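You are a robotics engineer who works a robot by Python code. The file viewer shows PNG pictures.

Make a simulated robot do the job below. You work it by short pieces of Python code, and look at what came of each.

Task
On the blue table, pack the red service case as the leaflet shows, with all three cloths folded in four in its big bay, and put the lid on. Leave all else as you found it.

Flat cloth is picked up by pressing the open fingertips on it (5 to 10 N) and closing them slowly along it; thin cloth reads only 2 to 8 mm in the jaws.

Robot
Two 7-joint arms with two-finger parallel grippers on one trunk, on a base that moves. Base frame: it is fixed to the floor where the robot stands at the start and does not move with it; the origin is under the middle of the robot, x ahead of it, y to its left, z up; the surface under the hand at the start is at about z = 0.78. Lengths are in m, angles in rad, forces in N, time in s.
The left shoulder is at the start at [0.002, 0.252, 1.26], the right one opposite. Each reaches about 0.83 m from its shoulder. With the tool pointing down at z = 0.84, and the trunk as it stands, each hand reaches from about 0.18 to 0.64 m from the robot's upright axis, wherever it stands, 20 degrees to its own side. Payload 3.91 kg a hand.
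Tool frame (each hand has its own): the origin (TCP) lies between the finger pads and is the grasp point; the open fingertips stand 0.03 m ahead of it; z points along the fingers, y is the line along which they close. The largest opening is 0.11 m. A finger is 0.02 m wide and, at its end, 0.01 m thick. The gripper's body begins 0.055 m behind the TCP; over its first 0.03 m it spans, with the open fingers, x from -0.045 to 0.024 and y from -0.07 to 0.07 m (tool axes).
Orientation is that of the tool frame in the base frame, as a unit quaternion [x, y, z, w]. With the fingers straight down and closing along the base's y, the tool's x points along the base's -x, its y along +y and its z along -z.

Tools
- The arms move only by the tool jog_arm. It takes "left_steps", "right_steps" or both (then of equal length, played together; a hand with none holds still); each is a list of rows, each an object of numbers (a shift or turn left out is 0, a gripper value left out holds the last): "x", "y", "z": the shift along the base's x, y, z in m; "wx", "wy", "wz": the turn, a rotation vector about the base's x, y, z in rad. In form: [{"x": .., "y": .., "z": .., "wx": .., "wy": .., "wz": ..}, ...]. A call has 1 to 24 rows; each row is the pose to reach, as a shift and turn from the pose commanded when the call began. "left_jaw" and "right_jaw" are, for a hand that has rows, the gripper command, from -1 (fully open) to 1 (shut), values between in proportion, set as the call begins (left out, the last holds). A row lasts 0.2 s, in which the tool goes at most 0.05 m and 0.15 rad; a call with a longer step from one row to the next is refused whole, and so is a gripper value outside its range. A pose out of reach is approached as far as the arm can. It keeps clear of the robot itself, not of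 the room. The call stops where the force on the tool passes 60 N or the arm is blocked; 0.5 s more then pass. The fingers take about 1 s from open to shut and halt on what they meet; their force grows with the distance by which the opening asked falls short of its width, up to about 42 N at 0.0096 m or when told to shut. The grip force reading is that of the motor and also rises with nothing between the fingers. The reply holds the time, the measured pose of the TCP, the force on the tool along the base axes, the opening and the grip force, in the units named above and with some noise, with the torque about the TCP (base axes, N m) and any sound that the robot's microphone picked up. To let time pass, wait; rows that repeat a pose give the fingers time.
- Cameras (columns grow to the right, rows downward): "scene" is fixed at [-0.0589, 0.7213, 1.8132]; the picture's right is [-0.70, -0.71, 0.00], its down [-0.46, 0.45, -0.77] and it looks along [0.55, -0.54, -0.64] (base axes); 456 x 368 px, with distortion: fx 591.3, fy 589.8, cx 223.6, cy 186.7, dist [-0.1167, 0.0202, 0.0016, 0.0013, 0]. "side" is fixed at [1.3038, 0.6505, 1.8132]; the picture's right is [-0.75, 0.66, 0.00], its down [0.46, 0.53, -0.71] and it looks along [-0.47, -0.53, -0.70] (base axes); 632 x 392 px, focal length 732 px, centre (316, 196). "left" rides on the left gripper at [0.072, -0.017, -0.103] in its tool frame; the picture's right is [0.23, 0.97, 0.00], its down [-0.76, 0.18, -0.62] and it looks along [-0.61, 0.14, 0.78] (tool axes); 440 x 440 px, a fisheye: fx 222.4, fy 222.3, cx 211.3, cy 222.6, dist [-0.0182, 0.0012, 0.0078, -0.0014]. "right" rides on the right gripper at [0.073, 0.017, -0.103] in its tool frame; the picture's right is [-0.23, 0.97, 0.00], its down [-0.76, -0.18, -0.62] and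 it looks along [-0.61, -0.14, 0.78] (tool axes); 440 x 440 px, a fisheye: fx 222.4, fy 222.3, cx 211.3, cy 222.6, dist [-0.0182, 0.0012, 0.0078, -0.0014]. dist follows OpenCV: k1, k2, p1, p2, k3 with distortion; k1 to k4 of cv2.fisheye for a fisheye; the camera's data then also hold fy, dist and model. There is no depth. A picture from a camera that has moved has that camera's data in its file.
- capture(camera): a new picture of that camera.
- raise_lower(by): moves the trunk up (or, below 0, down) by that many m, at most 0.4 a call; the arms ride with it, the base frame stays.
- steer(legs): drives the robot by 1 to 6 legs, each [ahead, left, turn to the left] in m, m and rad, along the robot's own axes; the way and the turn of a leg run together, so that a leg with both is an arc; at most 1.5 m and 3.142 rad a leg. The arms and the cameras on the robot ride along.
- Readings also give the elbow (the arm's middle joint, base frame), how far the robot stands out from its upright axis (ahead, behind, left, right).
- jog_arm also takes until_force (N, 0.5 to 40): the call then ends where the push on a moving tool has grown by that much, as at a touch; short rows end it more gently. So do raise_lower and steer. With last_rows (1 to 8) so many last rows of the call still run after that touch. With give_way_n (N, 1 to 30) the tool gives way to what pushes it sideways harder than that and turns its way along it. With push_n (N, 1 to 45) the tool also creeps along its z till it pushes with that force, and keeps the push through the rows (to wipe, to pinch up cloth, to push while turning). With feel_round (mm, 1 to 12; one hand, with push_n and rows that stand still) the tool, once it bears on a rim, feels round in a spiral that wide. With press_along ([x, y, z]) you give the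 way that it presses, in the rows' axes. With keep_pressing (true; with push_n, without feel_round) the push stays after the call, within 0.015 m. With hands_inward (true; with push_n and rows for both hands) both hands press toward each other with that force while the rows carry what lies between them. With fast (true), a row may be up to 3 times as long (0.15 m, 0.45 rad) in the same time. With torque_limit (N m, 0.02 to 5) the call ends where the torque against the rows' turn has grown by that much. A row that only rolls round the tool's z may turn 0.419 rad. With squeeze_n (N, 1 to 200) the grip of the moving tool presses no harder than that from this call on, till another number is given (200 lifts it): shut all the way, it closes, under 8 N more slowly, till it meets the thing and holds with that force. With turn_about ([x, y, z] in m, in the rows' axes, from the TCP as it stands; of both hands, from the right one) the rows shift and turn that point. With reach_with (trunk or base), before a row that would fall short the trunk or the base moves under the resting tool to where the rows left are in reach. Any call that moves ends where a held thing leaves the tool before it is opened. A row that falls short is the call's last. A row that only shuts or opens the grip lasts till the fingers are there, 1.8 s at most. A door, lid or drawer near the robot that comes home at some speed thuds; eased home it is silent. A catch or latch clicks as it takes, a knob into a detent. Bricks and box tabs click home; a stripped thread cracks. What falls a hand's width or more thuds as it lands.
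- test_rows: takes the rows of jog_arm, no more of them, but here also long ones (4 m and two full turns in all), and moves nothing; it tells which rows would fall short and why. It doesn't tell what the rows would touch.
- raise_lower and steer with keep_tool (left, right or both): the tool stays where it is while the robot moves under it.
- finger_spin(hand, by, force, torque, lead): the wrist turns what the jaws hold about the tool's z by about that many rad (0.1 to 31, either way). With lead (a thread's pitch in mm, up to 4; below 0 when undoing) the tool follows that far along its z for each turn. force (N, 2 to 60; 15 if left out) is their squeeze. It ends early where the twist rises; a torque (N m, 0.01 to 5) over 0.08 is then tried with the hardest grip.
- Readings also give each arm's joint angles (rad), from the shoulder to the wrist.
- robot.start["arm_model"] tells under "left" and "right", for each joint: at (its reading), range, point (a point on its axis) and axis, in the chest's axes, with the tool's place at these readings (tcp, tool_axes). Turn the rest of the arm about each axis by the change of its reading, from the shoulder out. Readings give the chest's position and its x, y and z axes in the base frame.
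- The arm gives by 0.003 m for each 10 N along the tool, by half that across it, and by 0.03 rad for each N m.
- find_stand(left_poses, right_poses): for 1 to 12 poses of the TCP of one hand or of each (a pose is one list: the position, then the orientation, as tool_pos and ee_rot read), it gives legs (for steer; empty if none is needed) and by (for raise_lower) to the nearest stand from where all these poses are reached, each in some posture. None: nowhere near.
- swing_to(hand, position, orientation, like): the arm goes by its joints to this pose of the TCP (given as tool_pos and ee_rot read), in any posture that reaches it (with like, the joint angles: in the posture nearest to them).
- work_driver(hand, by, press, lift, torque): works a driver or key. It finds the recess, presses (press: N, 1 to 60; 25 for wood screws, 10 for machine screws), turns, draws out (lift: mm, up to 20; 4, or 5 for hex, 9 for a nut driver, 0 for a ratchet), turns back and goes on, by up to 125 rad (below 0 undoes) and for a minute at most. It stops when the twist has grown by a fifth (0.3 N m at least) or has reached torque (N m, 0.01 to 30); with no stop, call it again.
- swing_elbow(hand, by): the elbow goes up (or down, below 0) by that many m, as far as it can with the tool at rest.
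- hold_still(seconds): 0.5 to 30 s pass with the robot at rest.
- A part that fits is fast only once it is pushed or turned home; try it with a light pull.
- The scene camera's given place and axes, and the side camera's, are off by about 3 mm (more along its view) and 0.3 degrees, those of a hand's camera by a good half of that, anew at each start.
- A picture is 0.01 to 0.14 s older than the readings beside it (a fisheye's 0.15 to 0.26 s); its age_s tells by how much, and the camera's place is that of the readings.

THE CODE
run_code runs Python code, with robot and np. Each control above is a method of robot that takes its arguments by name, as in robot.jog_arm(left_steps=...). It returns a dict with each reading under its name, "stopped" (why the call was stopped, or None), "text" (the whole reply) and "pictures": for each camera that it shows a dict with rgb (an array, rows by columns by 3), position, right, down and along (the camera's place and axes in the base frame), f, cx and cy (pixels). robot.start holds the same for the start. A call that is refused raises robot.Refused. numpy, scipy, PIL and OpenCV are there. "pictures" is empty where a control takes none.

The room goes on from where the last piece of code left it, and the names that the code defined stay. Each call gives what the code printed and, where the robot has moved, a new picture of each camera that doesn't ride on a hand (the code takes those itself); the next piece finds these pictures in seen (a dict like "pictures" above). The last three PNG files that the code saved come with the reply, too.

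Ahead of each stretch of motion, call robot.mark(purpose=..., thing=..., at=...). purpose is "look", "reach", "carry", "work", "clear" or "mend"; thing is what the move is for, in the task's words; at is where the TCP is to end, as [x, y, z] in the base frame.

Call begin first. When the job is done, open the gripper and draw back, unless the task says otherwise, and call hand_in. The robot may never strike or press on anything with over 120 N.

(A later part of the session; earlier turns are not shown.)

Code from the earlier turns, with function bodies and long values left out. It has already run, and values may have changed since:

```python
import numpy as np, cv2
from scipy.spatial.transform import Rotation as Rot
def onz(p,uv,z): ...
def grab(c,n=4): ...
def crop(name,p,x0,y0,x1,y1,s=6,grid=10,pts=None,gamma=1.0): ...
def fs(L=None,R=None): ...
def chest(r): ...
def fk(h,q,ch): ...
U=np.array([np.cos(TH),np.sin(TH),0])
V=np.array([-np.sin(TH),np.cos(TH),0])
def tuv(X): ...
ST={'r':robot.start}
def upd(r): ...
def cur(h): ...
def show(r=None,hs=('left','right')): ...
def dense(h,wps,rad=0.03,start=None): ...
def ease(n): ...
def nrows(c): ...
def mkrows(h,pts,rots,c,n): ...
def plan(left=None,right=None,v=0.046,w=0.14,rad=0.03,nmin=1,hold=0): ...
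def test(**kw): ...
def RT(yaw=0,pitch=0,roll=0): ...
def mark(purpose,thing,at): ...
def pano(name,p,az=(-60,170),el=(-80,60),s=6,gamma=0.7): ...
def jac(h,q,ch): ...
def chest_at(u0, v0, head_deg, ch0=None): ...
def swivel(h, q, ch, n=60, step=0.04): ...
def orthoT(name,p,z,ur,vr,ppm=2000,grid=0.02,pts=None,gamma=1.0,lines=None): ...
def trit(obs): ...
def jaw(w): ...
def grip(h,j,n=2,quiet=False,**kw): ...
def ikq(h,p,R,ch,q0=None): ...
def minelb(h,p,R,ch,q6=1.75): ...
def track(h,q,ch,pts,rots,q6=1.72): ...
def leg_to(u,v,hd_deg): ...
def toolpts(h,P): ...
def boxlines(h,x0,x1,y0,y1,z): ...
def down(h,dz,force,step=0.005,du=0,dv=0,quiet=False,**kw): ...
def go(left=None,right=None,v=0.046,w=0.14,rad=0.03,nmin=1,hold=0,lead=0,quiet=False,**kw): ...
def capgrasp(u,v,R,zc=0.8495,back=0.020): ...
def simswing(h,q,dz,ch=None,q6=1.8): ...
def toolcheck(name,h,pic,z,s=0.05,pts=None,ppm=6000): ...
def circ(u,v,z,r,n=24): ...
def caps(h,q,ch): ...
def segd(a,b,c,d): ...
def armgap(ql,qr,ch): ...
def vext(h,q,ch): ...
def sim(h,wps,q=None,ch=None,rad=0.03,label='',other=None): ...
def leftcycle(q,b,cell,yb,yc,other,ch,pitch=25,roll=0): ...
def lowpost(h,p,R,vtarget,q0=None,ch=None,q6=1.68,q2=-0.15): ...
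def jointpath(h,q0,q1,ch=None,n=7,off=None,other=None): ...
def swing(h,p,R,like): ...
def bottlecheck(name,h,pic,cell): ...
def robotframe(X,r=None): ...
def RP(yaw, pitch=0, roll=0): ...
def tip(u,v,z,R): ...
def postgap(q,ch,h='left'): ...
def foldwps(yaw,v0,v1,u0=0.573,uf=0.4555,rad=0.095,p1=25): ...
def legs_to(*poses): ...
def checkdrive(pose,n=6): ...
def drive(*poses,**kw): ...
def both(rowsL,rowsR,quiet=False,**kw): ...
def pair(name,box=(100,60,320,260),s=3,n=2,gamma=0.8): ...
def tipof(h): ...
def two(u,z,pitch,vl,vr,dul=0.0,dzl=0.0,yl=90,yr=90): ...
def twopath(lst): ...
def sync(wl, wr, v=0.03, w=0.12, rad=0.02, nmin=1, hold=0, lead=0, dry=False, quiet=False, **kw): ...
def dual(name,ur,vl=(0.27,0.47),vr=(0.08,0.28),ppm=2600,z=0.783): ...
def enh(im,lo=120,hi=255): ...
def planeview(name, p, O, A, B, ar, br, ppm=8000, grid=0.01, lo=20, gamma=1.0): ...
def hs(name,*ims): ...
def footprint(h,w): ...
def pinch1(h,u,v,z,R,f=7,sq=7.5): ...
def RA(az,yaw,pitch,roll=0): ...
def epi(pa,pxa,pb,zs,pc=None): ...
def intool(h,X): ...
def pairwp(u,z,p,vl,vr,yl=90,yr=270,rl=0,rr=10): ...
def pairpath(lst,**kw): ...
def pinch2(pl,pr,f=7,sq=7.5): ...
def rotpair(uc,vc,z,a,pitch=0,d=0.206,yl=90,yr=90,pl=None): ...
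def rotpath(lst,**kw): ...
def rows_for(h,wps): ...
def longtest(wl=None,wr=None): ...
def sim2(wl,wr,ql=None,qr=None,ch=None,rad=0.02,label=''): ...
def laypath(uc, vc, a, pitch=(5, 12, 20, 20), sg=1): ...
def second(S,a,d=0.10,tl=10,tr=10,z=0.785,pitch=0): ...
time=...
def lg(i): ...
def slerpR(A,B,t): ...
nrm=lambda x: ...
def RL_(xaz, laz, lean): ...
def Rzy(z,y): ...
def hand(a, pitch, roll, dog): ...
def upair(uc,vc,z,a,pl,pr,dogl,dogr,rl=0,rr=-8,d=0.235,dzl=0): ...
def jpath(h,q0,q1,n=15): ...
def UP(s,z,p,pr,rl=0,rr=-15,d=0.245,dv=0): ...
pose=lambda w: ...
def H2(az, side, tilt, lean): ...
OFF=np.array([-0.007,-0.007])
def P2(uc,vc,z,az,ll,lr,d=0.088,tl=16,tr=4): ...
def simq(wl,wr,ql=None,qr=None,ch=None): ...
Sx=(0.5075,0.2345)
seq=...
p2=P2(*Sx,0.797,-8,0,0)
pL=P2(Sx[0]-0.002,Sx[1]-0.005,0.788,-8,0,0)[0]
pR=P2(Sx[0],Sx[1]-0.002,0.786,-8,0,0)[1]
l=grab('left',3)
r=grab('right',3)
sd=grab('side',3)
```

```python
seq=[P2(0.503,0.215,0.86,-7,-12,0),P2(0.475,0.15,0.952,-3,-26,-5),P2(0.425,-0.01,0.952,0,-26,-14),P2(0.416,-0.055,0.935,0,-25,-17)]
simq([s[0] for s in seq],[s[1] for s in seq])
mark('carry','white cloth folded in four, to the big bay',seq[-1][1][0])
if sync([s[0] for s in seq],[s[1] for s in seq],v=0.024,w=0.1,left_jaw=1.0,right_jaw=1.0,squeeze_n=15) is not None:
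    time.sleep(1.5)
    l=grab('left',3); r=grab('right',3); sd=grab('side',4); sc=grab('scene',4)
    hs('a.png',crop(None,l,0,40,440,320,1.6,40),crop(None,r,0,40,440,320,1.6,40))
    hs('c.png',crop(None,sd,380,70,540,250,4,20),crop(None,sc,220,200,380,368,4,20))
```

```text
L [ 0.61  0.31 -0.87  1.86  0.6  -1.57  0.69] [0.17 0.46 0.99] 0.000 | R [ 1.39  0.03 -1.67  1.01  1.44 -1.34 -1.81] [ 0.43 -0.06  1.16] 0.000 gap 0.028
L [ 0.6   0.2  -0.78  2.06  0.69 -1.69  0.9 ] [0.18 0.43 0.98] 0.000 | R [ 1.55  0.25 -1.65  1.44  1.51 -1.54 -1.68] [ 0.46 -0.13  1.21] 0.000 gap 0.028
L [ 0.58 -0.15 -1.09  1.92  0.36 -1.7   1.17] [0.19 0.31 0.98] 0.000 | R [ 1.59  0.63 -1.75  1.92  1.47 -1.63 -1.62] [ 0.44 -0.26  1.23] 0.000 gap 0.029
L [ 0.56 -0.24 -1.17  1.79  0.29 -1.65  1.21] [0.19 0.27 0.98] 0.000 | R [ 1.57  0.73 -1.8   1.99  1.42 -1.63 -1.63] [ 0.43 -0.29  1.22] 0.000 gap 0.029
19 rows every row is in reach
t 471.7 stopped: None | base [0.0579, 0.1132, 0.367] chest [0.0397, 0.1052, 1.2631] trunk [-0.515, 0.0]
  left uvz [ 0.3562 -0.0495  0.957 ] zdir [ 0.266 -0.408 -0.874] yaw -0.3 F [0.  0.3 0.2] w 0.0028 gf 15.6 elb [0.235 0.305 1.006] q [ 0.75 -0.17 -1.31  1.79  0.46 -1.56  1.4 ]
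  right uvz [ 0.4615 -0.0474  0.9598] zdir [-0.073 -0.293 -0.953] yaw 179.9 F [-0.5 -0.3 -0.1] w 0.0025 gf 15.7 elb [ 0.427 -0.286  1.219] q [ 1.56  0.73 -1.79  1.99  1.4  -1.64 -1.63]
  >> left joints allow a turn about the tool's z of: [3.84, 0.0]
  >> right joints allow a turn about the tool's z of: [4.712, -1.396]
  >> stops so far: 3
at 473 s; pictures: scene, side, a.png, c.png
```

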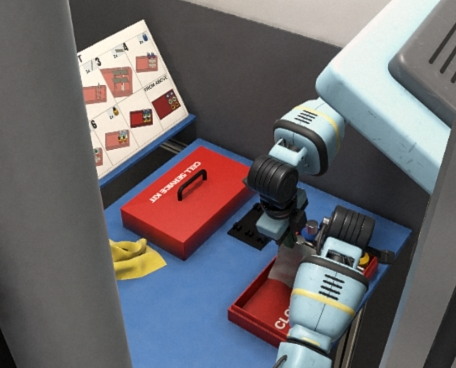

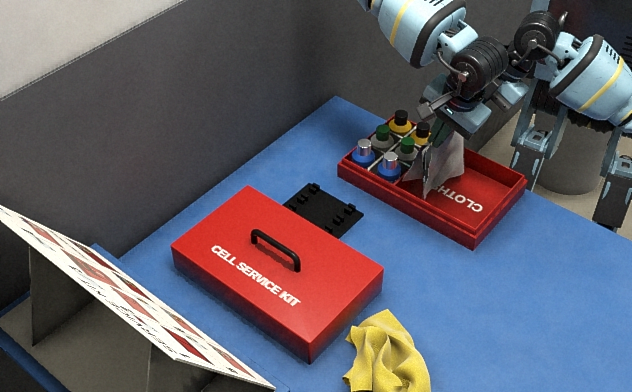

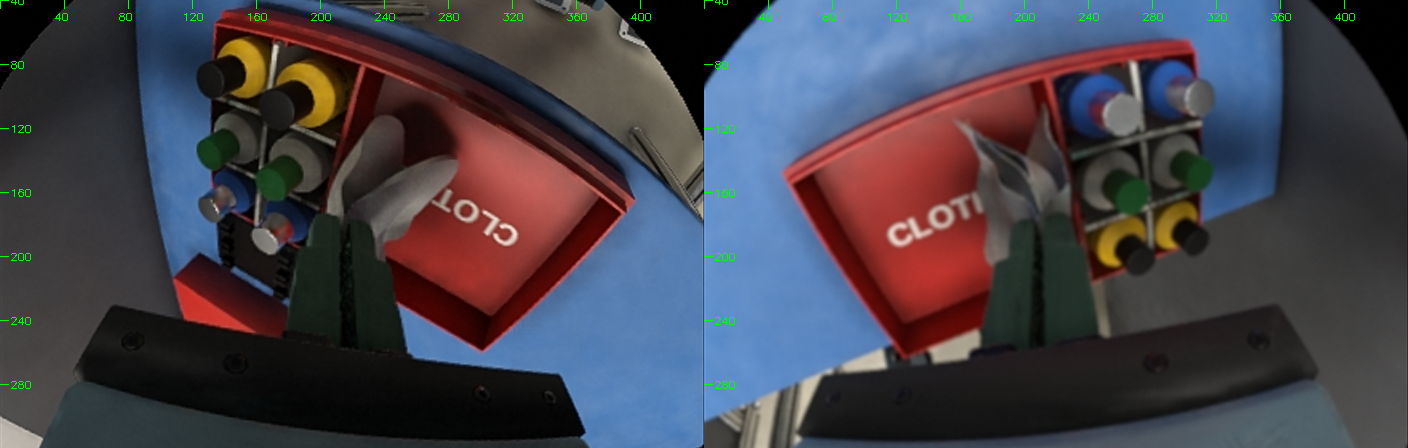

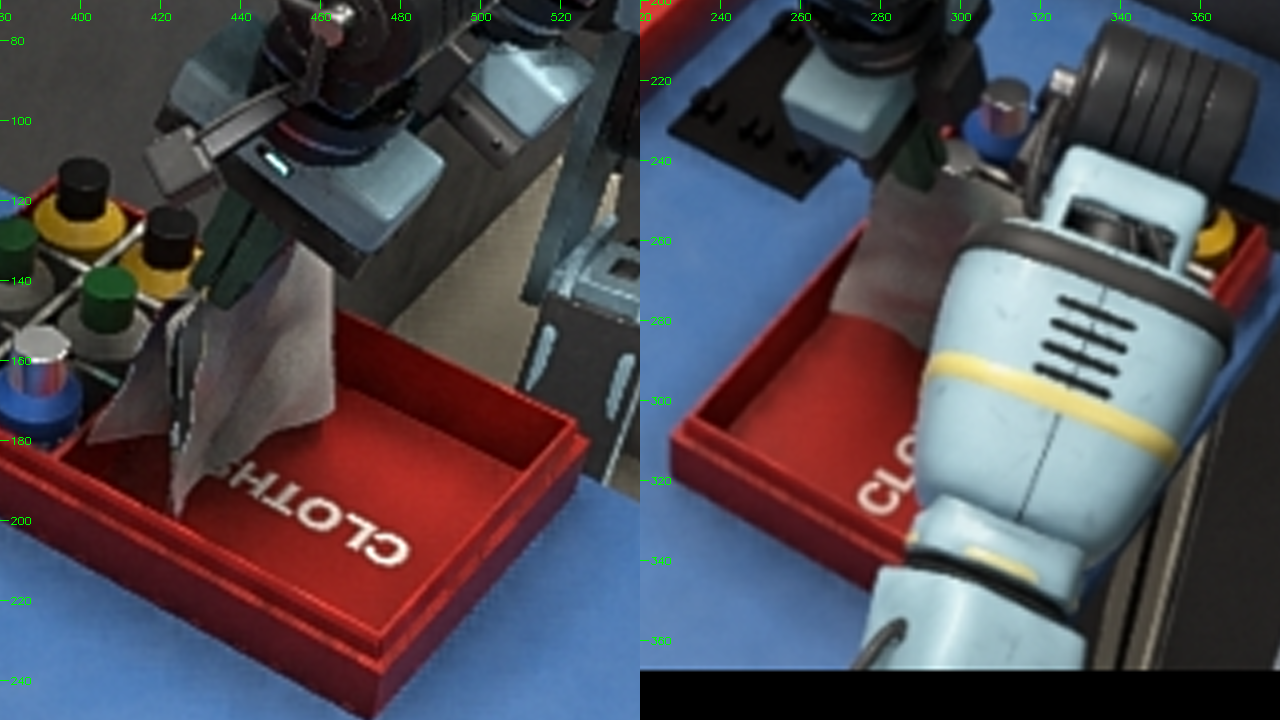

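```python
print('far-left',trit([(r,(157,114)),(sd,(424,199))]),trit([(r,(157,114)),(sc,(268,278))]))
print('far-right',trit([(r,(211,104)),(sd,(402,180))]))
print('near-left',trit([(l,(286,138)),(sd,(463,172))]))
for z in (0.82,0.835,0.85): print(z,np.round(tuv(onz(l,[(243,112),(286,138)],z)),3))
print(tipof('left'),tipof('right'))
```

```text
far-left (array([ 0.4974, -0.0382,  0.826 ]), [array([-1.6,  2. ]), array([-1.4, -0.1])]) (array([ 0.4977, -0.0412,  0.8244]), [array([0.9, 0.5]), array([-0.5,  0.1])])
far-right (array([ 0.4936, -0.0921,  0.8413]), [array([-1.4,  0.8]), array([-0.8, -0.3])])
near-left (array([ 0.3626, -0.0309,  0.8057]), [array([2.5, 0.5]), array([-1.3, -0.5])])
0.82 [[ 0.352 -0.085  0.82 ]
 [ 0.357 -0.033  0.82 ]]
0.835 [[ 0.346 -0.082  0.835]
 [ 0.35  -0.033  0.835]]
0.85 [[ 0.339 -0.078  0.85 ]
 [ 0.343 -0.033  0.85 ]]
[ 0.3641 -0.0617  0.9308] [ 0.4593 -0.0562  0.9312]
at 473 s; pictures: none, as the robot has not moved
```

```python
uc=0.411
seq=[P2(uc,-0.066,0.908,0,-24,-18),P2(uc,-0.095,0.902,0,-22,-18),P2(uc,-0.088,0.887,0,-22,-18),P2(uc,-0.03,0.874,0,-22,-18),P2(uc,0.006,0.845,0,-20,-17),P2(uc,0.034,0.804,0,-16,-15)]
simq([s[0] for s in seq],[s[1] for s in seq])
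mark('carry','white cloth: lay it in the big bay',seq[-1][1][0])
if sync([s[0] for s in seq],[s[1] for s in seq],v=0.014,w=0.1,rad=0.012) is not None:
    time.sleep(0.7)
    l=grab('left',3); r=grab('right',3); sd=grab('side',4); sc=grab('scene',4)
    hs('a.png',crop(None,l,0,40,440,320,1.6,40),crop(None,r,0,40,440,320,1.6,40))
    hs('c.png',crop(None,sd,380,100,540,260,4,20),crop(None,sc,220,220,380,368,4,20))
```

```text
L [ 0.73 -0.19 -1.36  1.72  0.41 -1.52  1.41] [0.23 0.3  1.  ] 0.000 | R [ 1.52  0.74 -1.82  1.99  1.35 -1.61 -1.62] [ 0.42 -0.29  1.21] 0.000 gap 0.029
L [ 0.74 -0.29 -1.39  1.6   0.39 -1.51  1.42] [0.23 0.27 1.01] 0.000 | R [ 1.52  0.82 -1.84  2.02  1.32 -1.59 -1.67] [ 0.41 -0.31  1.21] 0.000 gap 0.029
L [ 0.72 -0.26 -1.4   1.6   0.39 -1.48  1.41] [0.23 0.27 1.01] 0.000 | R [ 1.49  0.79 -1.85  1.98  1.3  -1.57 -1.66] [ 0.41 -0.3   1.2 ] 0.000 gap 0.029
L [ 0.71 -0.09 -1.38  1.76  0.41 -1.48  1.39] [0.22 0.33 0.99] 0.000 | R [ 1.45  0.61 -1.84  1.88  1.32 -1.57 -1.59] [ 0.44 -0.25  1.19] 0.000 gap 0.029
L [ 0.69  0.01 -1.39  1.79  0.4  -1.44  1.37] [0.21 0.36 0.98] 0.000 | R [ 1.4   0.5  -1.84  1.76  1.29 -1.53 -1.58] [ 0.44 -0.22  1.17] 0.000 gap 0.029
L [ 0.68  0.06 -1.43  1.75  0.37 -1.4   1.34] [0.2  0.38 0.98] 0.000 | R [ 1.33  0.41 -1.85  1.63  1.25 -1.45 -1.6 ] [ 0.44 -0.19  1.14] 0.000 gap 0.029
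18 rows every row is in reach
t 478.8 stopped: None | base [0.0579, 0.1132, 0.367] chest [0.0399, 0.1052, 1.263] trunk [-0.515, 0.0]
  left uvz [0.3511 0.0344 0.8328] zdir [ 0.278 -0.265 -0.923] yaw 0.3 F [ 0.4 -0.2  0.2] w 0.0028 gf 15.7 elb [0.264 0.391 1.033] q [ 0.95  0.07 -1.7   1.75  0.53 -1.28  1.62]
  right uvz [0.4573 0.0423 0.8333] zdir [-0.065 -0.259 -0.964] yaw -179.9 F [-0.6 -0.3 -0.1] w 0.0025 gf 16.6 elb [ 0.436 -0.189  1.14 ] q [ 1.32  0.41 -1.84  1.63  1.25 -1.46 -1.6 ]
  >> left joints allow a turn about the tool's z of: [2.793, -1.92]
  >> right joints allow a turn about the tool's z of: [5.061, -1.396]
  >> stops so far: 3
at 479 s; pictures: scene, side, a.png, c.png
```

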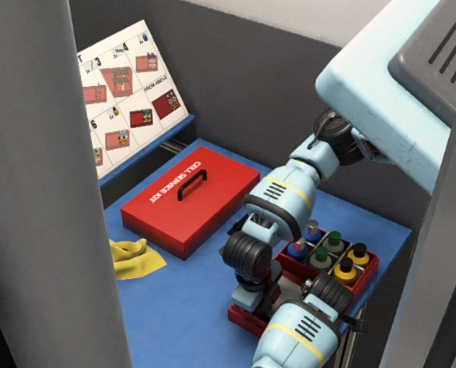

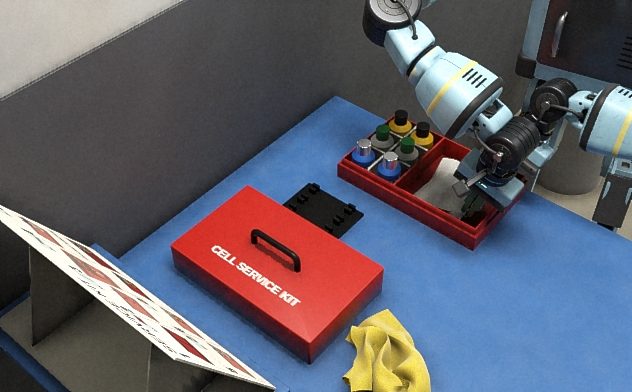

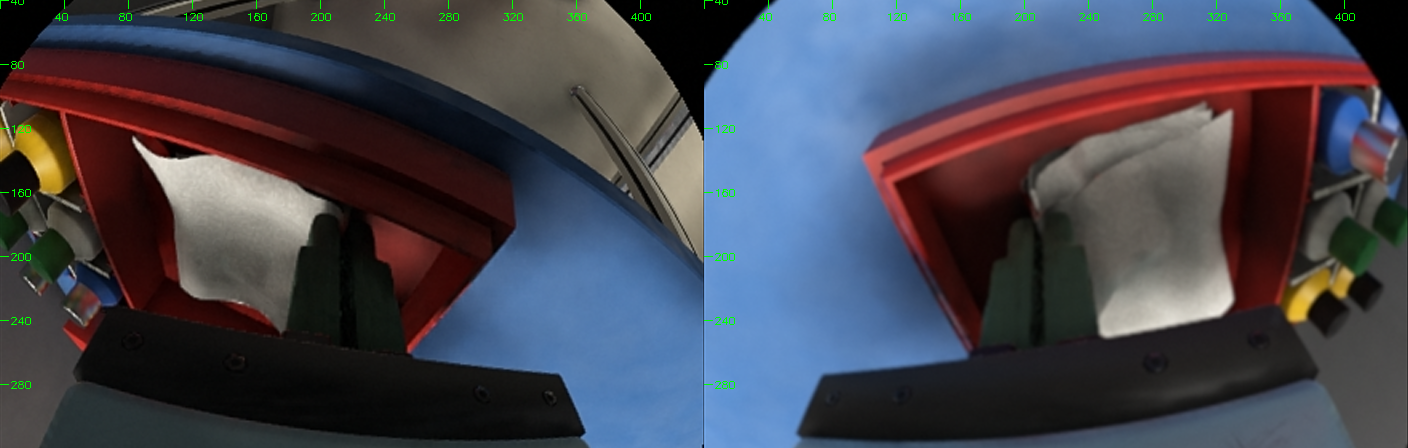

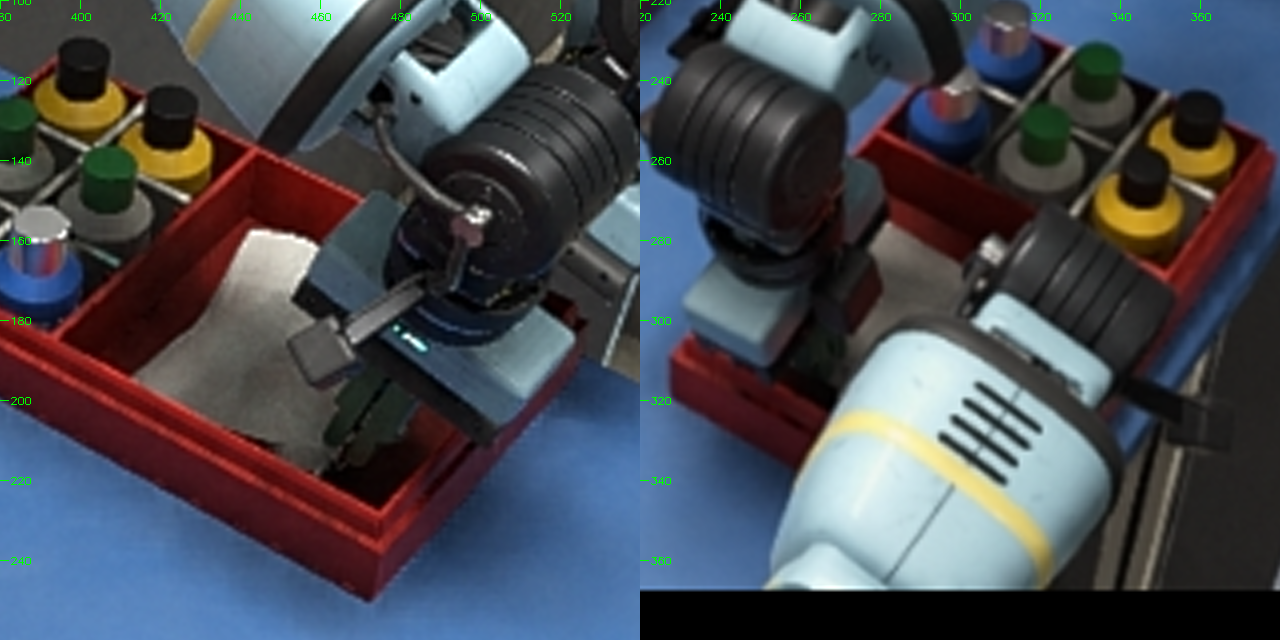

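```python
mark('clear','white cloth',P2(uc,0.06,0.90,0,-20,-10)[1][0])
p=P2(uc,0.036,0.806,0,-16,-15)
go(left=[p[0]],right=[p[1]],nmin=2,left_jaw=jaw(0.02),right_jaw=jaw(0.02),quiet=True)
p=P2(uc,0.048,0.86,0,-18,-14,d=0.094)
A=RA(-30,0,38); B=RP(180,12)
wl=[p[0],(tip(0.43,0.16,0.93,A),A)]; wr=[p[1],(tip(0.53,0.03,0.93,B),B)]
simq(wl,wr)
if sync(wl,wr,v=0.028,w=0.12) is not None:
    time.sleep(0.7)
    l=grab('left',3); r=grab('right',3); sd=grab('side',5); sc=grab('scene',5)
    hs('a.png',crop(None,l,0,0,440,320,1.6,40),crop(None,r,0,0,440,320,1.6,40))
    hs('c.png',crop(None,sd,380,100,540,260,4,20),crop(None,sc,220,220,380,368,4,20))
```

```text
L [ 1.01  0.13 -1.63  1.92  0.6  -1.36  1.63] [0.27 0.41 1.05] 0.000 | R [ 1.41  0.43 -1.79  1.72  1.33 -1.53 -1.57] [ 0.44 -0.19  1.17] 0.000 gap 0.035
L [ 1.31  0.48 -1.74  2.18  0.49 -1.17  1.16] [0.28 0.53 1.14] 0.000 | R [ 1.52  0.67 -1.72  1.93  1.14 -1.37 -1.6 ] [ 0.43 -0.27  1.21] 0.000 gap 0.077
9 rows every row is in reach
t 481.9 stopped: None | base [0.0579, 0.1132, 0.367] chest [0.0402, 0.1052, 1.2628] trunk [-0.515, 0.0]
  left uvz [0.4135 0.1684 0.9535] zdir [ 0.53  -0.304 -0.792] yaw -30.4 F [ 0.3 -0.5 -0.1] w 0.0198 gf 0.0 elb [0.277 0.531 1.142] q [ 1.31  0.48 -1.74  2.18  0.5  -1.18  1.15]
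  right uvz [0.5235 0.0306 0.96  ] zdir [ 0.203 -0.002 -0.979] yaw 179.9 F [-0.8 -0.3 -0.2] w 0.0205 gf 0.0 elb [ 0.435 -0.266  1.21 ] q [ 1.52  0.67 -1.72  1.93  1.15 -1.37 -1.6 ]
  >> left joints allow a turn about the tool's z of: [5.236, -2.967]
  >> right joints allow a turn about the tool's z of: [5.061, -1.396]
  >> stops so far: 3
at 482 s; pictures: scene, side, a.png, c.png
```

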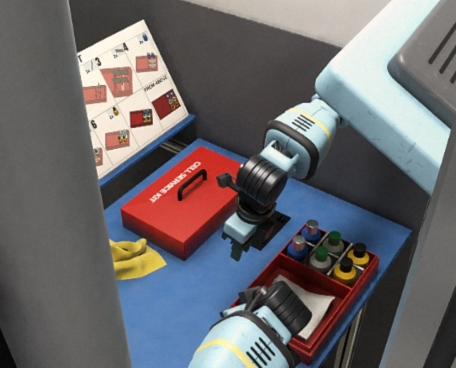

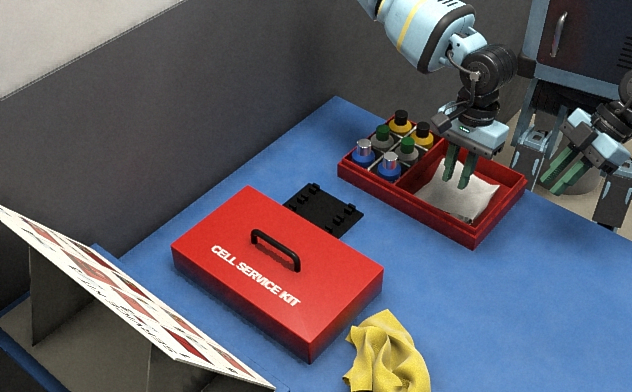

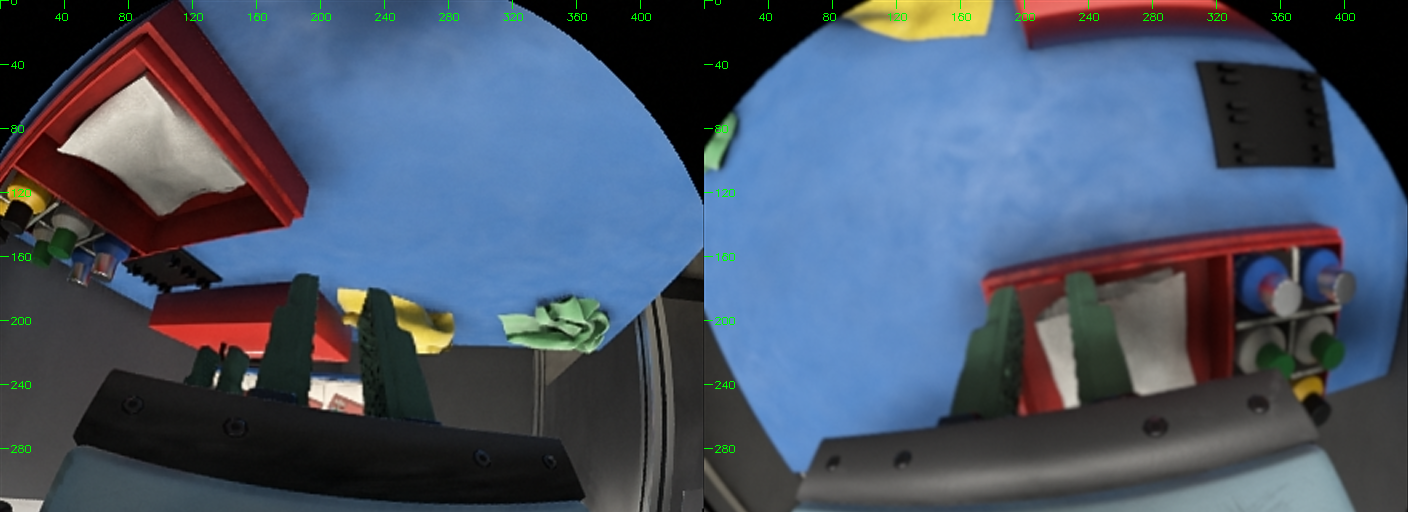

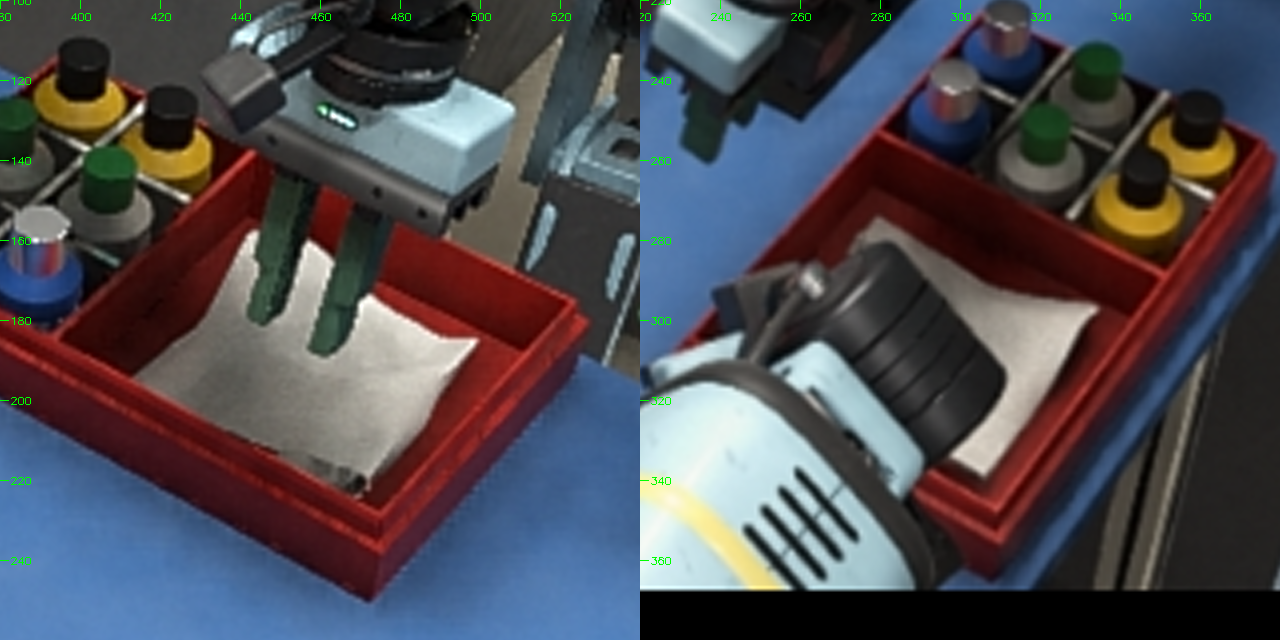

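```python
mark('clear','left elbow back in',cur('left')[0])
simswing('left',ST['r']['left_joint angles'],-0.18,q6=1.9)
r=upd(robot.swing_elbow(hand='left',by=-0.18)); show(r,['left'])
def safe(wl=None,wr=None,lmax=0.485,rmin=-0.332):
    r=ST['r']; ch=chest(r); ok=True
    for h,w in(('left',wl),('right',wr)):
        if not w: continue
        q=r[h+'_joint angles']; tcp,Rt,P_,_=fk(h,q,ch); pts,rots=dense(h,w,0.02,start=(tcp,Rot.from_matrix(Rt)))
        o=track(h,q,ch,pts[::2],rots[::2]); Ee=tuv(np.array([x[1] for x in o])); Q=np.array([x[0] for x in o])
        if h=='left':
            pg=min(postgap(x,ch) for x in Q[::4]); ve=max(vext(h,x,ch)[1] for x in Q[::4])
            if Ee[:,1].max()>lmax or pg<0.012 or ve>lmax+0.066: ok=False
            print('guard L elbow %.3f ext %.3f post %.3f q6 %.2f q7 %.2f'%(Ee[:,1].max(),ve,pg,abs(Q[:,5]).max(),abs(Q[:,6]).max()))
        else:
            if Ee[:,1].min()<rmin: ok=False
            print('guard R elbow %.3f q6 %.2f q7 %.2f'%(Ee[:,1].min(),abs(Q[:,5]).max(),abs(Q[:,6]).max()))
    if not ok: print('GUARD: NOT SAFE')
    return ok
sd=grab('side',8); sc=grab('scene',8); l=grab('left',4)
hs('a.png',orthoT(None,sd,0.784,(0.68,0.98),(-0.04,0.26),2400,0.02),orthoT(None,sc,0.784,(0.68,0.98),(-0.04,0.26),2400,0.02))
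crop('b.png',sd,330,295,450,392,8,10);
```

```text
swing -> [0.141 0.44  0.961] [ 0.48  0.27 -0.9   2.18  0.28 -1.52  0.35]
t 483.9 stopped: None | base [0.0579, 0.1132, 0.367] chest [0.0401, 0.1054, 1.2629] trunk [-0.515, 0.0]
  left uvz [0.4135 0.1689 0.9535] zdir [ 0.533 -0.31  -0.787] yaw -30.4 F [ 0.2 -0.   0.1] w 0.0198 gf 0.0 elb [0.139 0.439 0.961] q [ 0.48  0.27 -0.9   2.18  0.28 -1.52  0.34]
  >> stops so far: 3
at 484 s; pictures: scene, side, a.png, b.png
```

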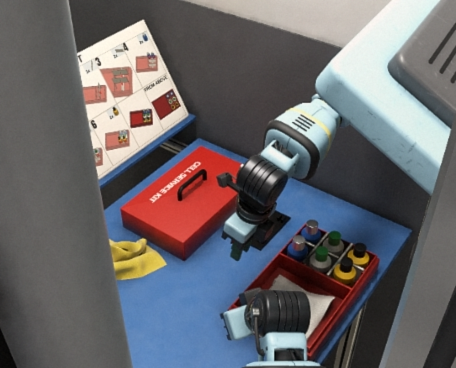

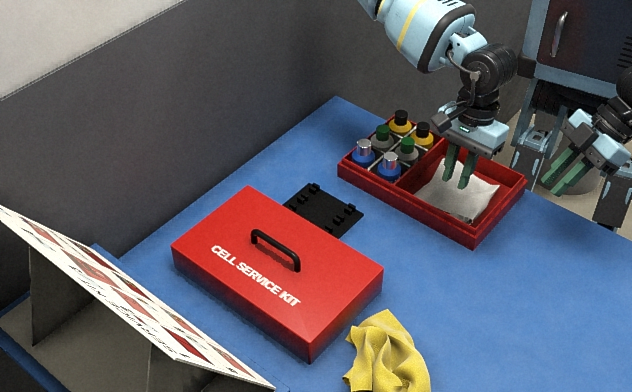

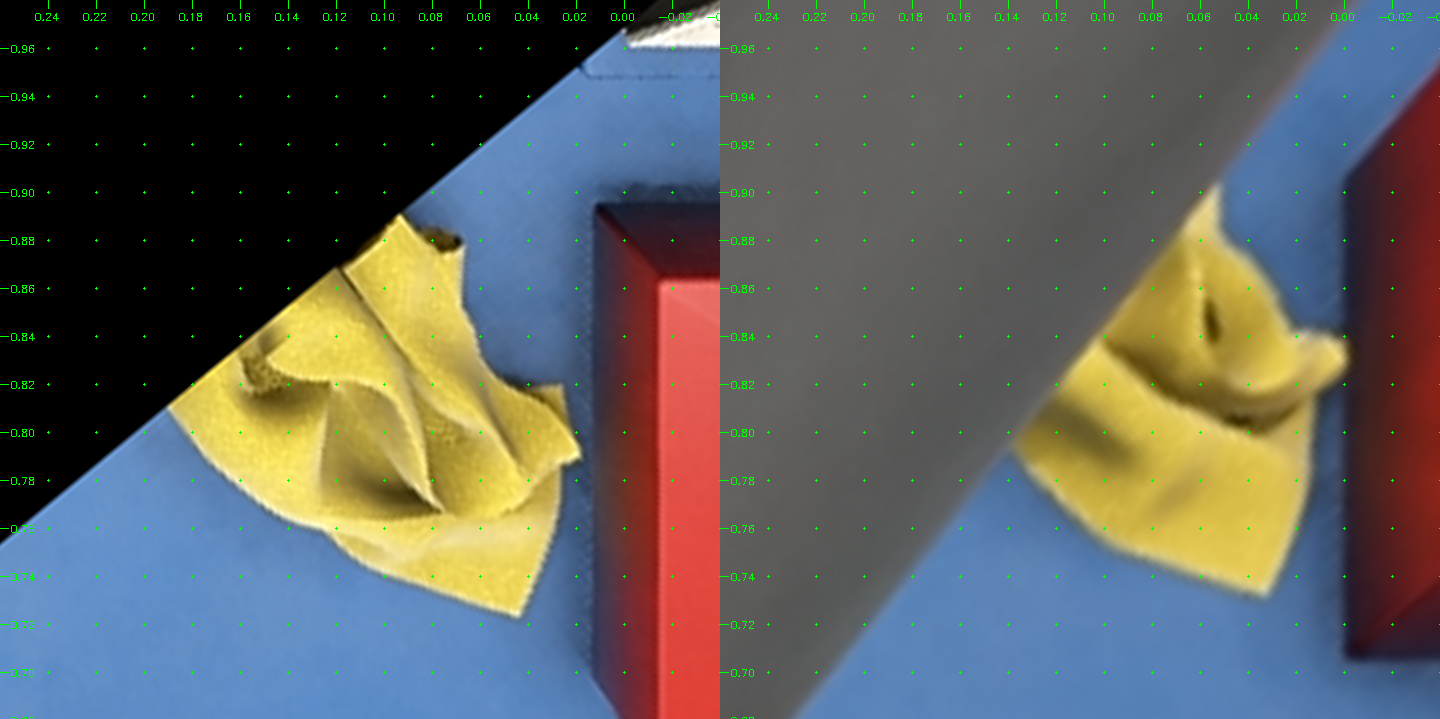

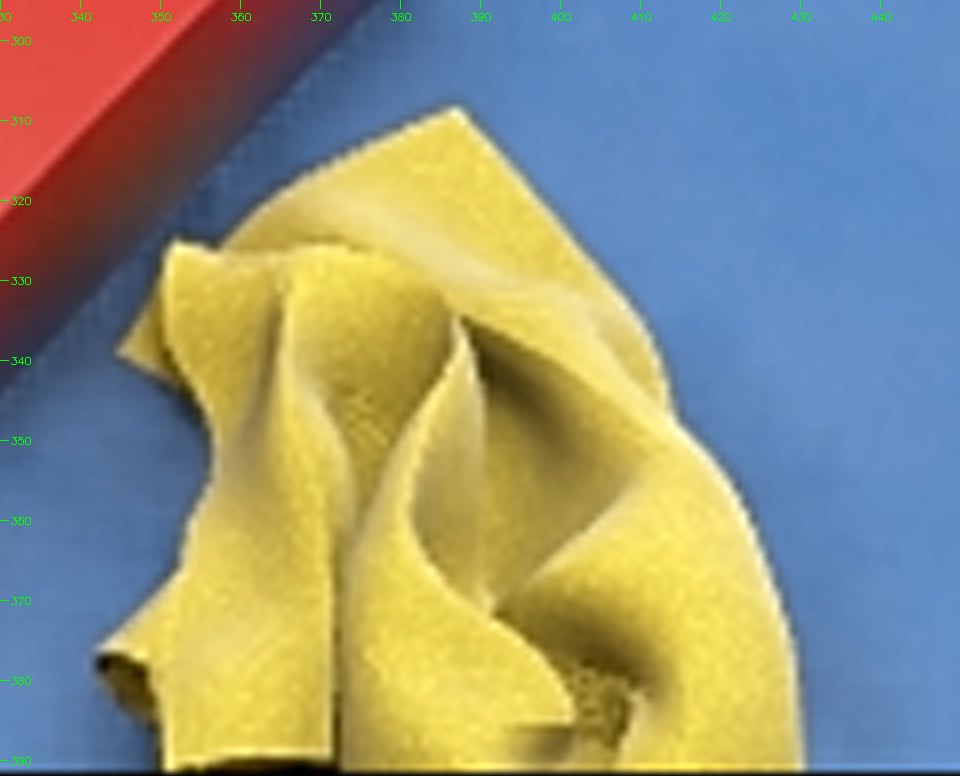

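```python
for nm,R_ in(('E1',RA(-15,180,25)),('E1b',RA(-15,0,25)),('diag',RA(-59,180,20))):
    w=(tip(0.75,0.072,0.783,R_),R_); print(nm,fs(None,[pose(w)]))
    for b in[(0.075,0.103,21),(0.12,0.10,21),(0.15,0.09,21)]:
        sim('right',[(tip(0.72,0.06,0.88,R_),R_),w],ch=chest_at(*b),label=str(b))
print(ST['r']['text'])
```

```text
E1 legs: []
by: -0.2
(0.075, 0.103, 21) right elb v[-0.266,-0.028] u[0.41,0.45] zmin 1.12 end [ 0.406 -0.028  1.117] err 0.0046 mg j4 0.21 gap 0.077 vext[-0.331,0.167] q [ 1.25 -0.08 -1.68  0.24  1.11 -0.87 -2.08]
(0.12, 0.1, 21) right elb v[-0.269,-0.106] u[0.47,0.49] zmin 1.12 end [ 0.474 -0.106  1.122] err 0.0000 mg j2 0.56 gap 0.077 vext[-0.334,0.168] q [ 1.28  0.15 -1.77  0.81  0.95 -1.   -1.7 ]
(0.15, 0.09, 21) right elb v[-0.279,-0.131] u[0.51,0.52] zmin 1.12 end [ 0.506 -0.131  1.123] err 0.0000 mg j4 0.58 gap 0.076 vext[-0.344,0.168] q [ 1.28  0.2  -1.79  0.98  0.89 -1.06 -1.57]
E1b legs: []
by: -0.2
(0.075, 0.103, 21) right elb v[-0.266,0.055] u[0.37,0.46] zmin 1.12 end [ 0.407 -0.025  1.121] err 0.4283 mg j2 0.00 gap 0.046 vext[-0.331,0.162] q [ 1.31 -0.11 -2.34  0.24 -1.37  0.78 -2.07]
(0.12, 0.1, 21) right elb v[-0.269,0.056] u[0.43,0.50] zmin 1.21 end [0.433 0.055 1.314] err 0.4594 mg j7 0.01 gap -0.027 vext[-0.334,0.228] q [ 1.94 -0.39 -2.43  2.04  1.1  -1.09 -3.  ]
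(0.15, 0.09, 21) right elb v[-0.279,0.006] u[0.48,0.53] zmin 1.17 end [ 0.485 -0.002  1.174] err 0.4434 mg j7 0.00 gap -0.040 vext[-0.344,0.167] q [ 1.48 -0.22 -2.32  2.31  0.93 -1.73 -3.  ]
diag legs: [[0.075, 0.0, 0.0]]
by: -0.2
(0.075, 0.103, 21) right elb v[-0.266,-0.011] u[0.41,0.45] zmin 1.14 end [ 0.412 -0.02   1.137] err 0.0588 mg j4 0.19 gap 0.077 vext[-0.331,0.183] q [ 1.36 -0.12 -2.28  0.23  1.78 -1.13 -1.41]
(0.12, 0.1, 21) right elb v[-0.269,-0.010] u[0.45,0.50] zmin 1.13 end [ 0.447 -0.012  1.126] err 0.0233 mg j4 0.21 gap 0.077 vext[-0.334,0.192] q [ 1.29 -0.14 -1.88  0.24  1.34 -1.18 -1.34]
(0.15, 0.09, 21) right elb v[-0.279,-0.004] u[0.47,0.53] zmin 1.12 end [ 0.468 -0.01   1.121] err 0.0041 mg j4 0.14 gap 0.062 vext[-0.344,0.196] q [ 1.25 -0.18 -1.7   0.22  1.15 -1.2  -1.32]
clock: 483.9
left_tool_pos: [0.3816, 0.2322, 0.9535]
left_ee_rot: [0.175, 0.929, -0.059, 0.321]
left_force: [0.2, 0.0, 0.1]
left_torque: [-0.04, 0.04, -0.01]
left_gripper_width: 0.0198
left_gripper_force: 0.0
left_joint angles: [0.475, 0.269, -0.899, 2.178, 0.279, -1.515, 0.342]
left_elbow: [0.0681, 0.456, 0.9608]
right_tool_pos: [0.5121, 0.113, 0.9598]
right_ee_rot: [0.992, 0.078, 0.103, -0.006]
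right_force: [-0.6, -0.6, 0.0]
right_torque: [0.07, -0.09, 0.02]
right_gripper_width: 0.0205
right_gripper_force: 0.1
right_joint angles: [1.524, 0.667, -1.724, 1.929, 1.148, -1.374, -1.597]
right_elbow: [0.4709, -0.1938, 1.2101]
trunk travel left (down, up): [-0.515, 0.0]
robot x, y, heading: [0.0579, 0.1132, 0.367]
stands out: [0.49, 0.28, 0.39, 0.5]
chest position: [0.0401, 0.1054, 1.2629]
chest axes: [[0.9271, 0.356, -0.1171], [-0.3585, 0.9335, -0.0001], [0.1093, 0.0421, 0.9931]]
stops so far: 3
at 484 s; pictures: scene, side
```

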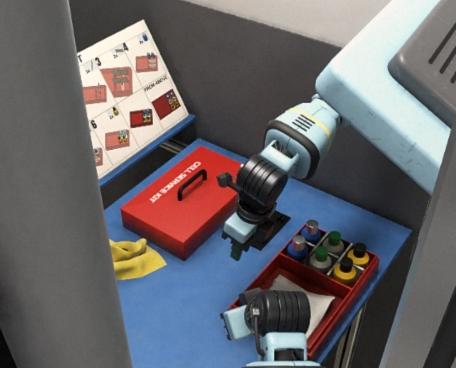

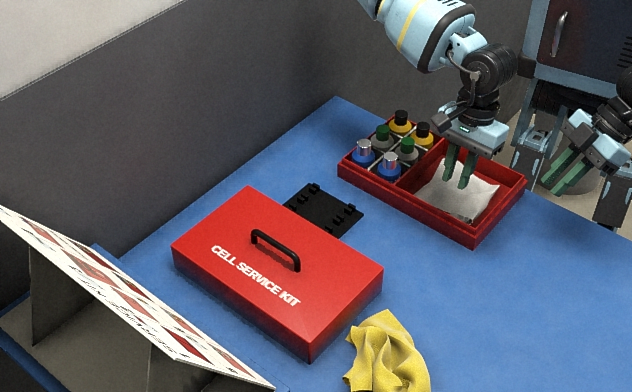

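```python
RY=RA(-15,0,34); pl_,Rl_=cur('left'); pr_,Rr_=cur('right')
B1=RP(120,20); B2=RP(50,28)
wr=[(tip(0.59,0.04,0.93,B1),B1),(tip(0.66,0.06,0.905,B2),B2),(tip(0.725,0.078,0.84,RY),RY)]
RLs=RA(-60,180,68); A1=RA(-38,60,48); A2=RA(-48,120,58)
wl=[(tip(0.45,0.21,0.945,A1),A1),(tip(0.47,0.245,0.96,A2),A2),(tip(0.485,0.275,0.975,RLs),RLs)]
simq(wl,wr); print(safe(wl,wr)); sync(wl,wr,v=0.04,w=0.148,dry=True)
longtest(None,wr+[(tip(0.755,0.072,0.785,RY),RY)])
```

```text
L [ 0.21  0.17 -0.45  2.2   0.45 -1.39  0.82] [0.07 0.4  0.93] 0.000 | R [ 1.41  0.62 -1.58  1.79  0.96 -1.4  -0.65] [ 0.43 -0.25  1.18] 0.000 gap 0.137
L [ 0.18 -0.05 -0.07  2.1   0.74 -1.49  1.31] [0.08 0.34 0.93] 0.000 | R [ 1.21  0.5  -1.37  1.54  0.69 -1.37  0.4 ] [ 0.42 -0.22  1.13] 0.000 gap 0.124
L [ 0.33 -0.21  0.25  1.88  0.95 -1.76  1.99] [0.13 0.31 0.95] 0.000 | R [ 1.08  0.18 -1.18  0.99  0.35 -1.26  1.33] [ 0.41 -0.12  1.08] 0.000 gap 0.123
guard L elbow 0.440 ext 0.506 post 0.014 q6 1.76 q7 1.98
guard R elbow -0.267 q6 1.38 q7 1.60
True
Traceback (most recent call last):
  File "code227", line 6, in <module>
    simq(wl,wr); print(safe(wl,wr)); sync(wl,wr,v=0.04,w=0.148,dry=True)
                                     ~~~~^^^^^^^^^^^^^^^^^^^^^^^^^^^^^^^
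  File "code73", line 16, in sync
    t=robot.test_rows(**pl)['text']; print(len(pl['left_steps']),'rows',t)
      ~~~~~~~~~~~~~~~^^^^^^
Refused: the rows must be a list of 1 to 24 entries
at 484 s; pictures: none, as the robot has not moved
```

```python
B2=RP(25,30)
wr=[(tip(0.57,0.04,0.935,RP(130,18)),RP(130,18)),(tip(0.63,0.055,0.925,RP(80,24)),RP(80,24)),(tip(0.69,0.07,0.895,B2),B2)]
mark('reach','yellow cloth corner',tip(0.755,0.072,0.785,RY))
if safe(wl,wr) and sync(wl,wr,v=0.04,w=0.148,right_jaw=jaw(0.062),left_jaw=jaw(0.04)) is not None:
    time.sleep(0.4)
    l=grab('left',3); r=grab('right',4); sd=grab('side',4)
    hs('a.png',crop(None,l,0,0,440,320,1.6,40),crop(None,r,0,0,440,320,1.6,40))
    hs('b.png',orthoT(None,r,0.783,(0.68,0.92),(-0.02,0.22),2900,0.02),orthoT(None,l,0.783,(0.68,0.92),(-0.02,0.22),2900,0.02))
```

```text
guard L elbow 0.440 ext 0.506 post 0.014 q6 1.76 q7 1.98
guard R elbow -0.267 q6 1.41 q7 1.60
24 rows every row is in reach
t 489.4 stopped: None | base [0.0579, 0.1132, 0.367] chest [0.0401, 0.1053, 1.2629] trunk [-0.515, 0.0]
  left uvz [0.4712 0.2988 0.9867] zdir [ 0.468 -0.802 -0.37 ] yaw 120.2 F [0.  0.1 0.1] w 0.04 gf 0.1 elb [0.119 0.341 0.94 ] q [ 0.31 -0.1   0.16  1.88  1.04 -1.65  2.06]
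  right uvz [0.6755 0.0697 0.9208] zdir [ 0.507 -0.001 -0.862] yaw 22.0 F [-0.4 -0.3  0. ] w 0.0623 gf 0.2 elb [ 0.423 -0.194  1.111] q [ 1.17  0.42 -1.29  1.39  0.61 -1.31  0.76]
  >> left joints allow a turn about the tool's z of: [5.236, 0.0]
  >> right joints allow a turn about the tool's z of: [2.967, -4.189]
  >> stops so far: 3
at 489 s; pictures: scene, side, a.png, b.png
```

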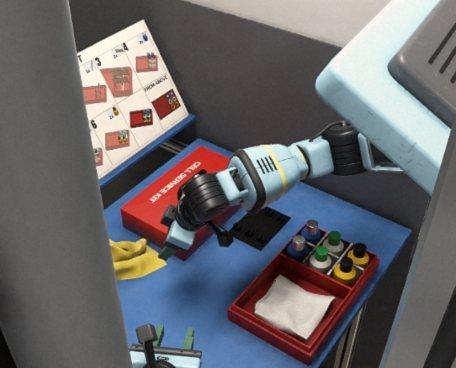

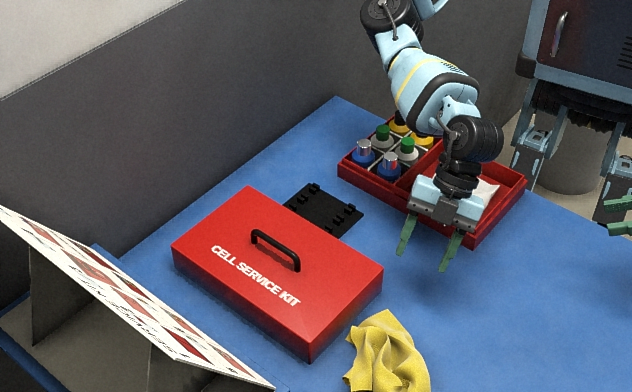

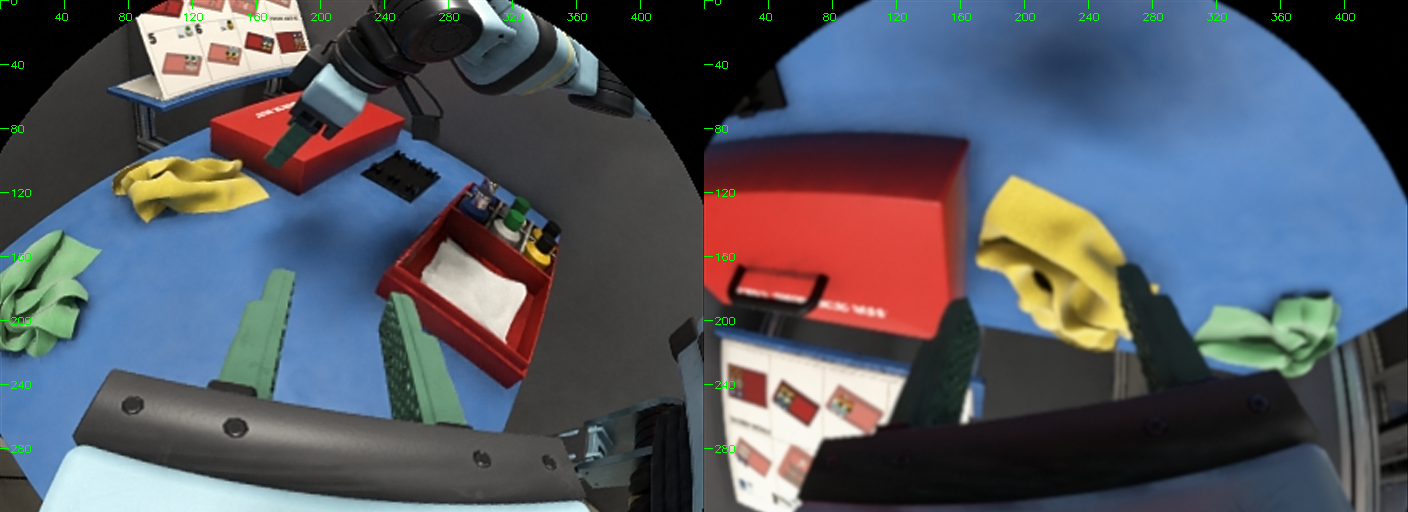

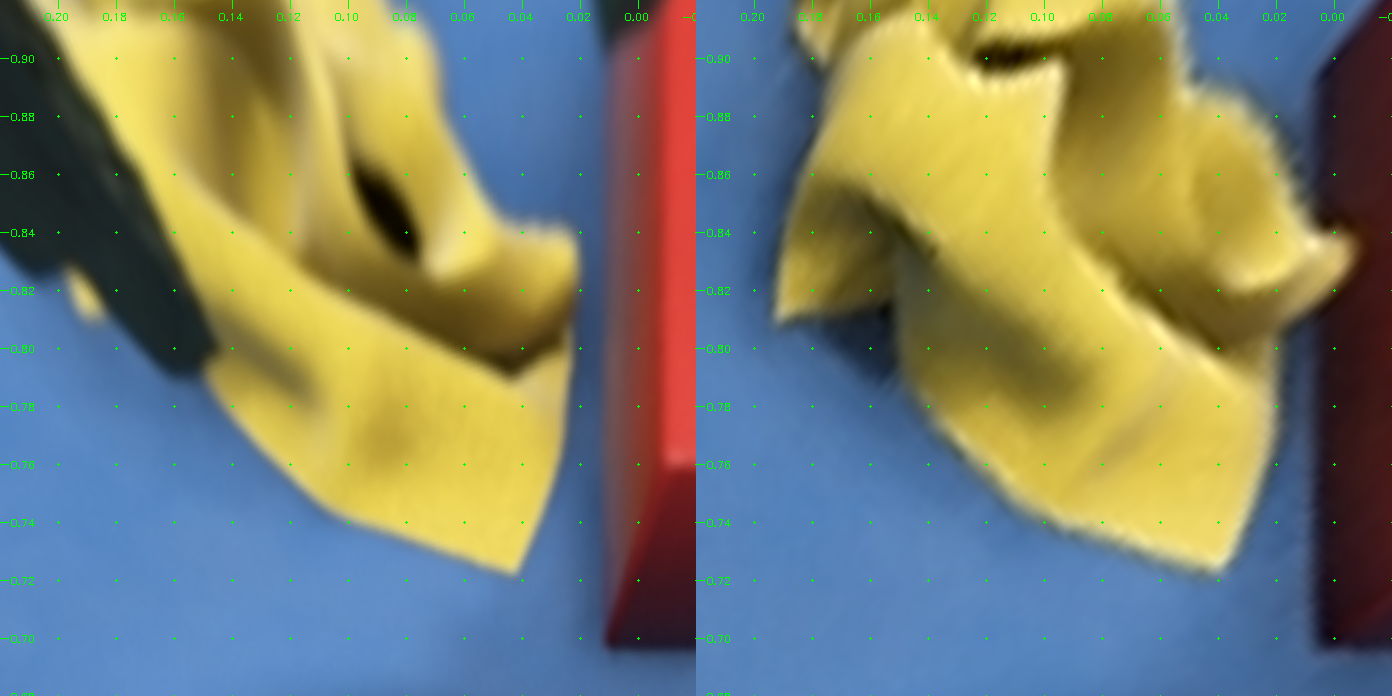

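```python
RY=RA(-22,0,33)
wr=[(tip(0.745,0.073,0.835,RY),RY),(tip(0.762,0.0715,0.803,RY),RY)]
sim('right',wr+[(tip(0.762,0.0715,0.785,RY),RY)]); longtest(None,wr+[(tip(0.762,0.0715,0.784,RY),RY)])
if test(right=wr,v=0.03):
    go(right=wr,v=0.03)
    time.sleep(0.4)
    l=grab('left',3); r=grab('right',4); sd=grab('side',4)
    hs('a.png',crop(None,r,80,80,360,280,3,40),crop(None,sd,350,260,470,380,5,10))
    orthoT('b.png',r,0.783,(0.69,0.83),(0.0,0.16),4000,0.02,lines=footprint('right',0.062))
```

```text
right elb v[-0.194,-0.018] u[0.40,0.42] zmin 1.09 end [ 0.397 -0.02   1.107] err 0.0105 mg j4 0.21 gap 0.133 vext[-0.259,0.177] q [ 1.16 -0.12 -1.14  0.25  0.37 -0.92  1.27]
TEST: right hand would fall short: row 3 (row 3: the arm is stretched; short by 0.019 m and 0.0 rad; the last pose is in reach with the trunk moved by -0.1 m; with reach_with the robot looks for a place from which the rows are in reach)
8 rows: every row is in reach
t 491.6 stopped: None | base [0.0579, 0.1132, 0.367] chest [0.0397, 0.1049, 1.2632] trunk [-0.515, 0.0]
  right uvz [0.7443 0.0766 0.83  ] zdir [ 0.504 -0.204 -0.839] yaw -22.0 F [ 0.  -0.5 -0.1] w 0.0623 gf 0.0 elb [ 0.398 -0.01   1.12 ] q [ 1.21 -0.15 -1.22  0.19  0.48 -0.91  1.25]
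  >> right joints allow a turn about the tool's z of: [1.745, -4.363]
  >> stops so far: 3
at 492 s; pictures: scene, side, a.png, b.png
```

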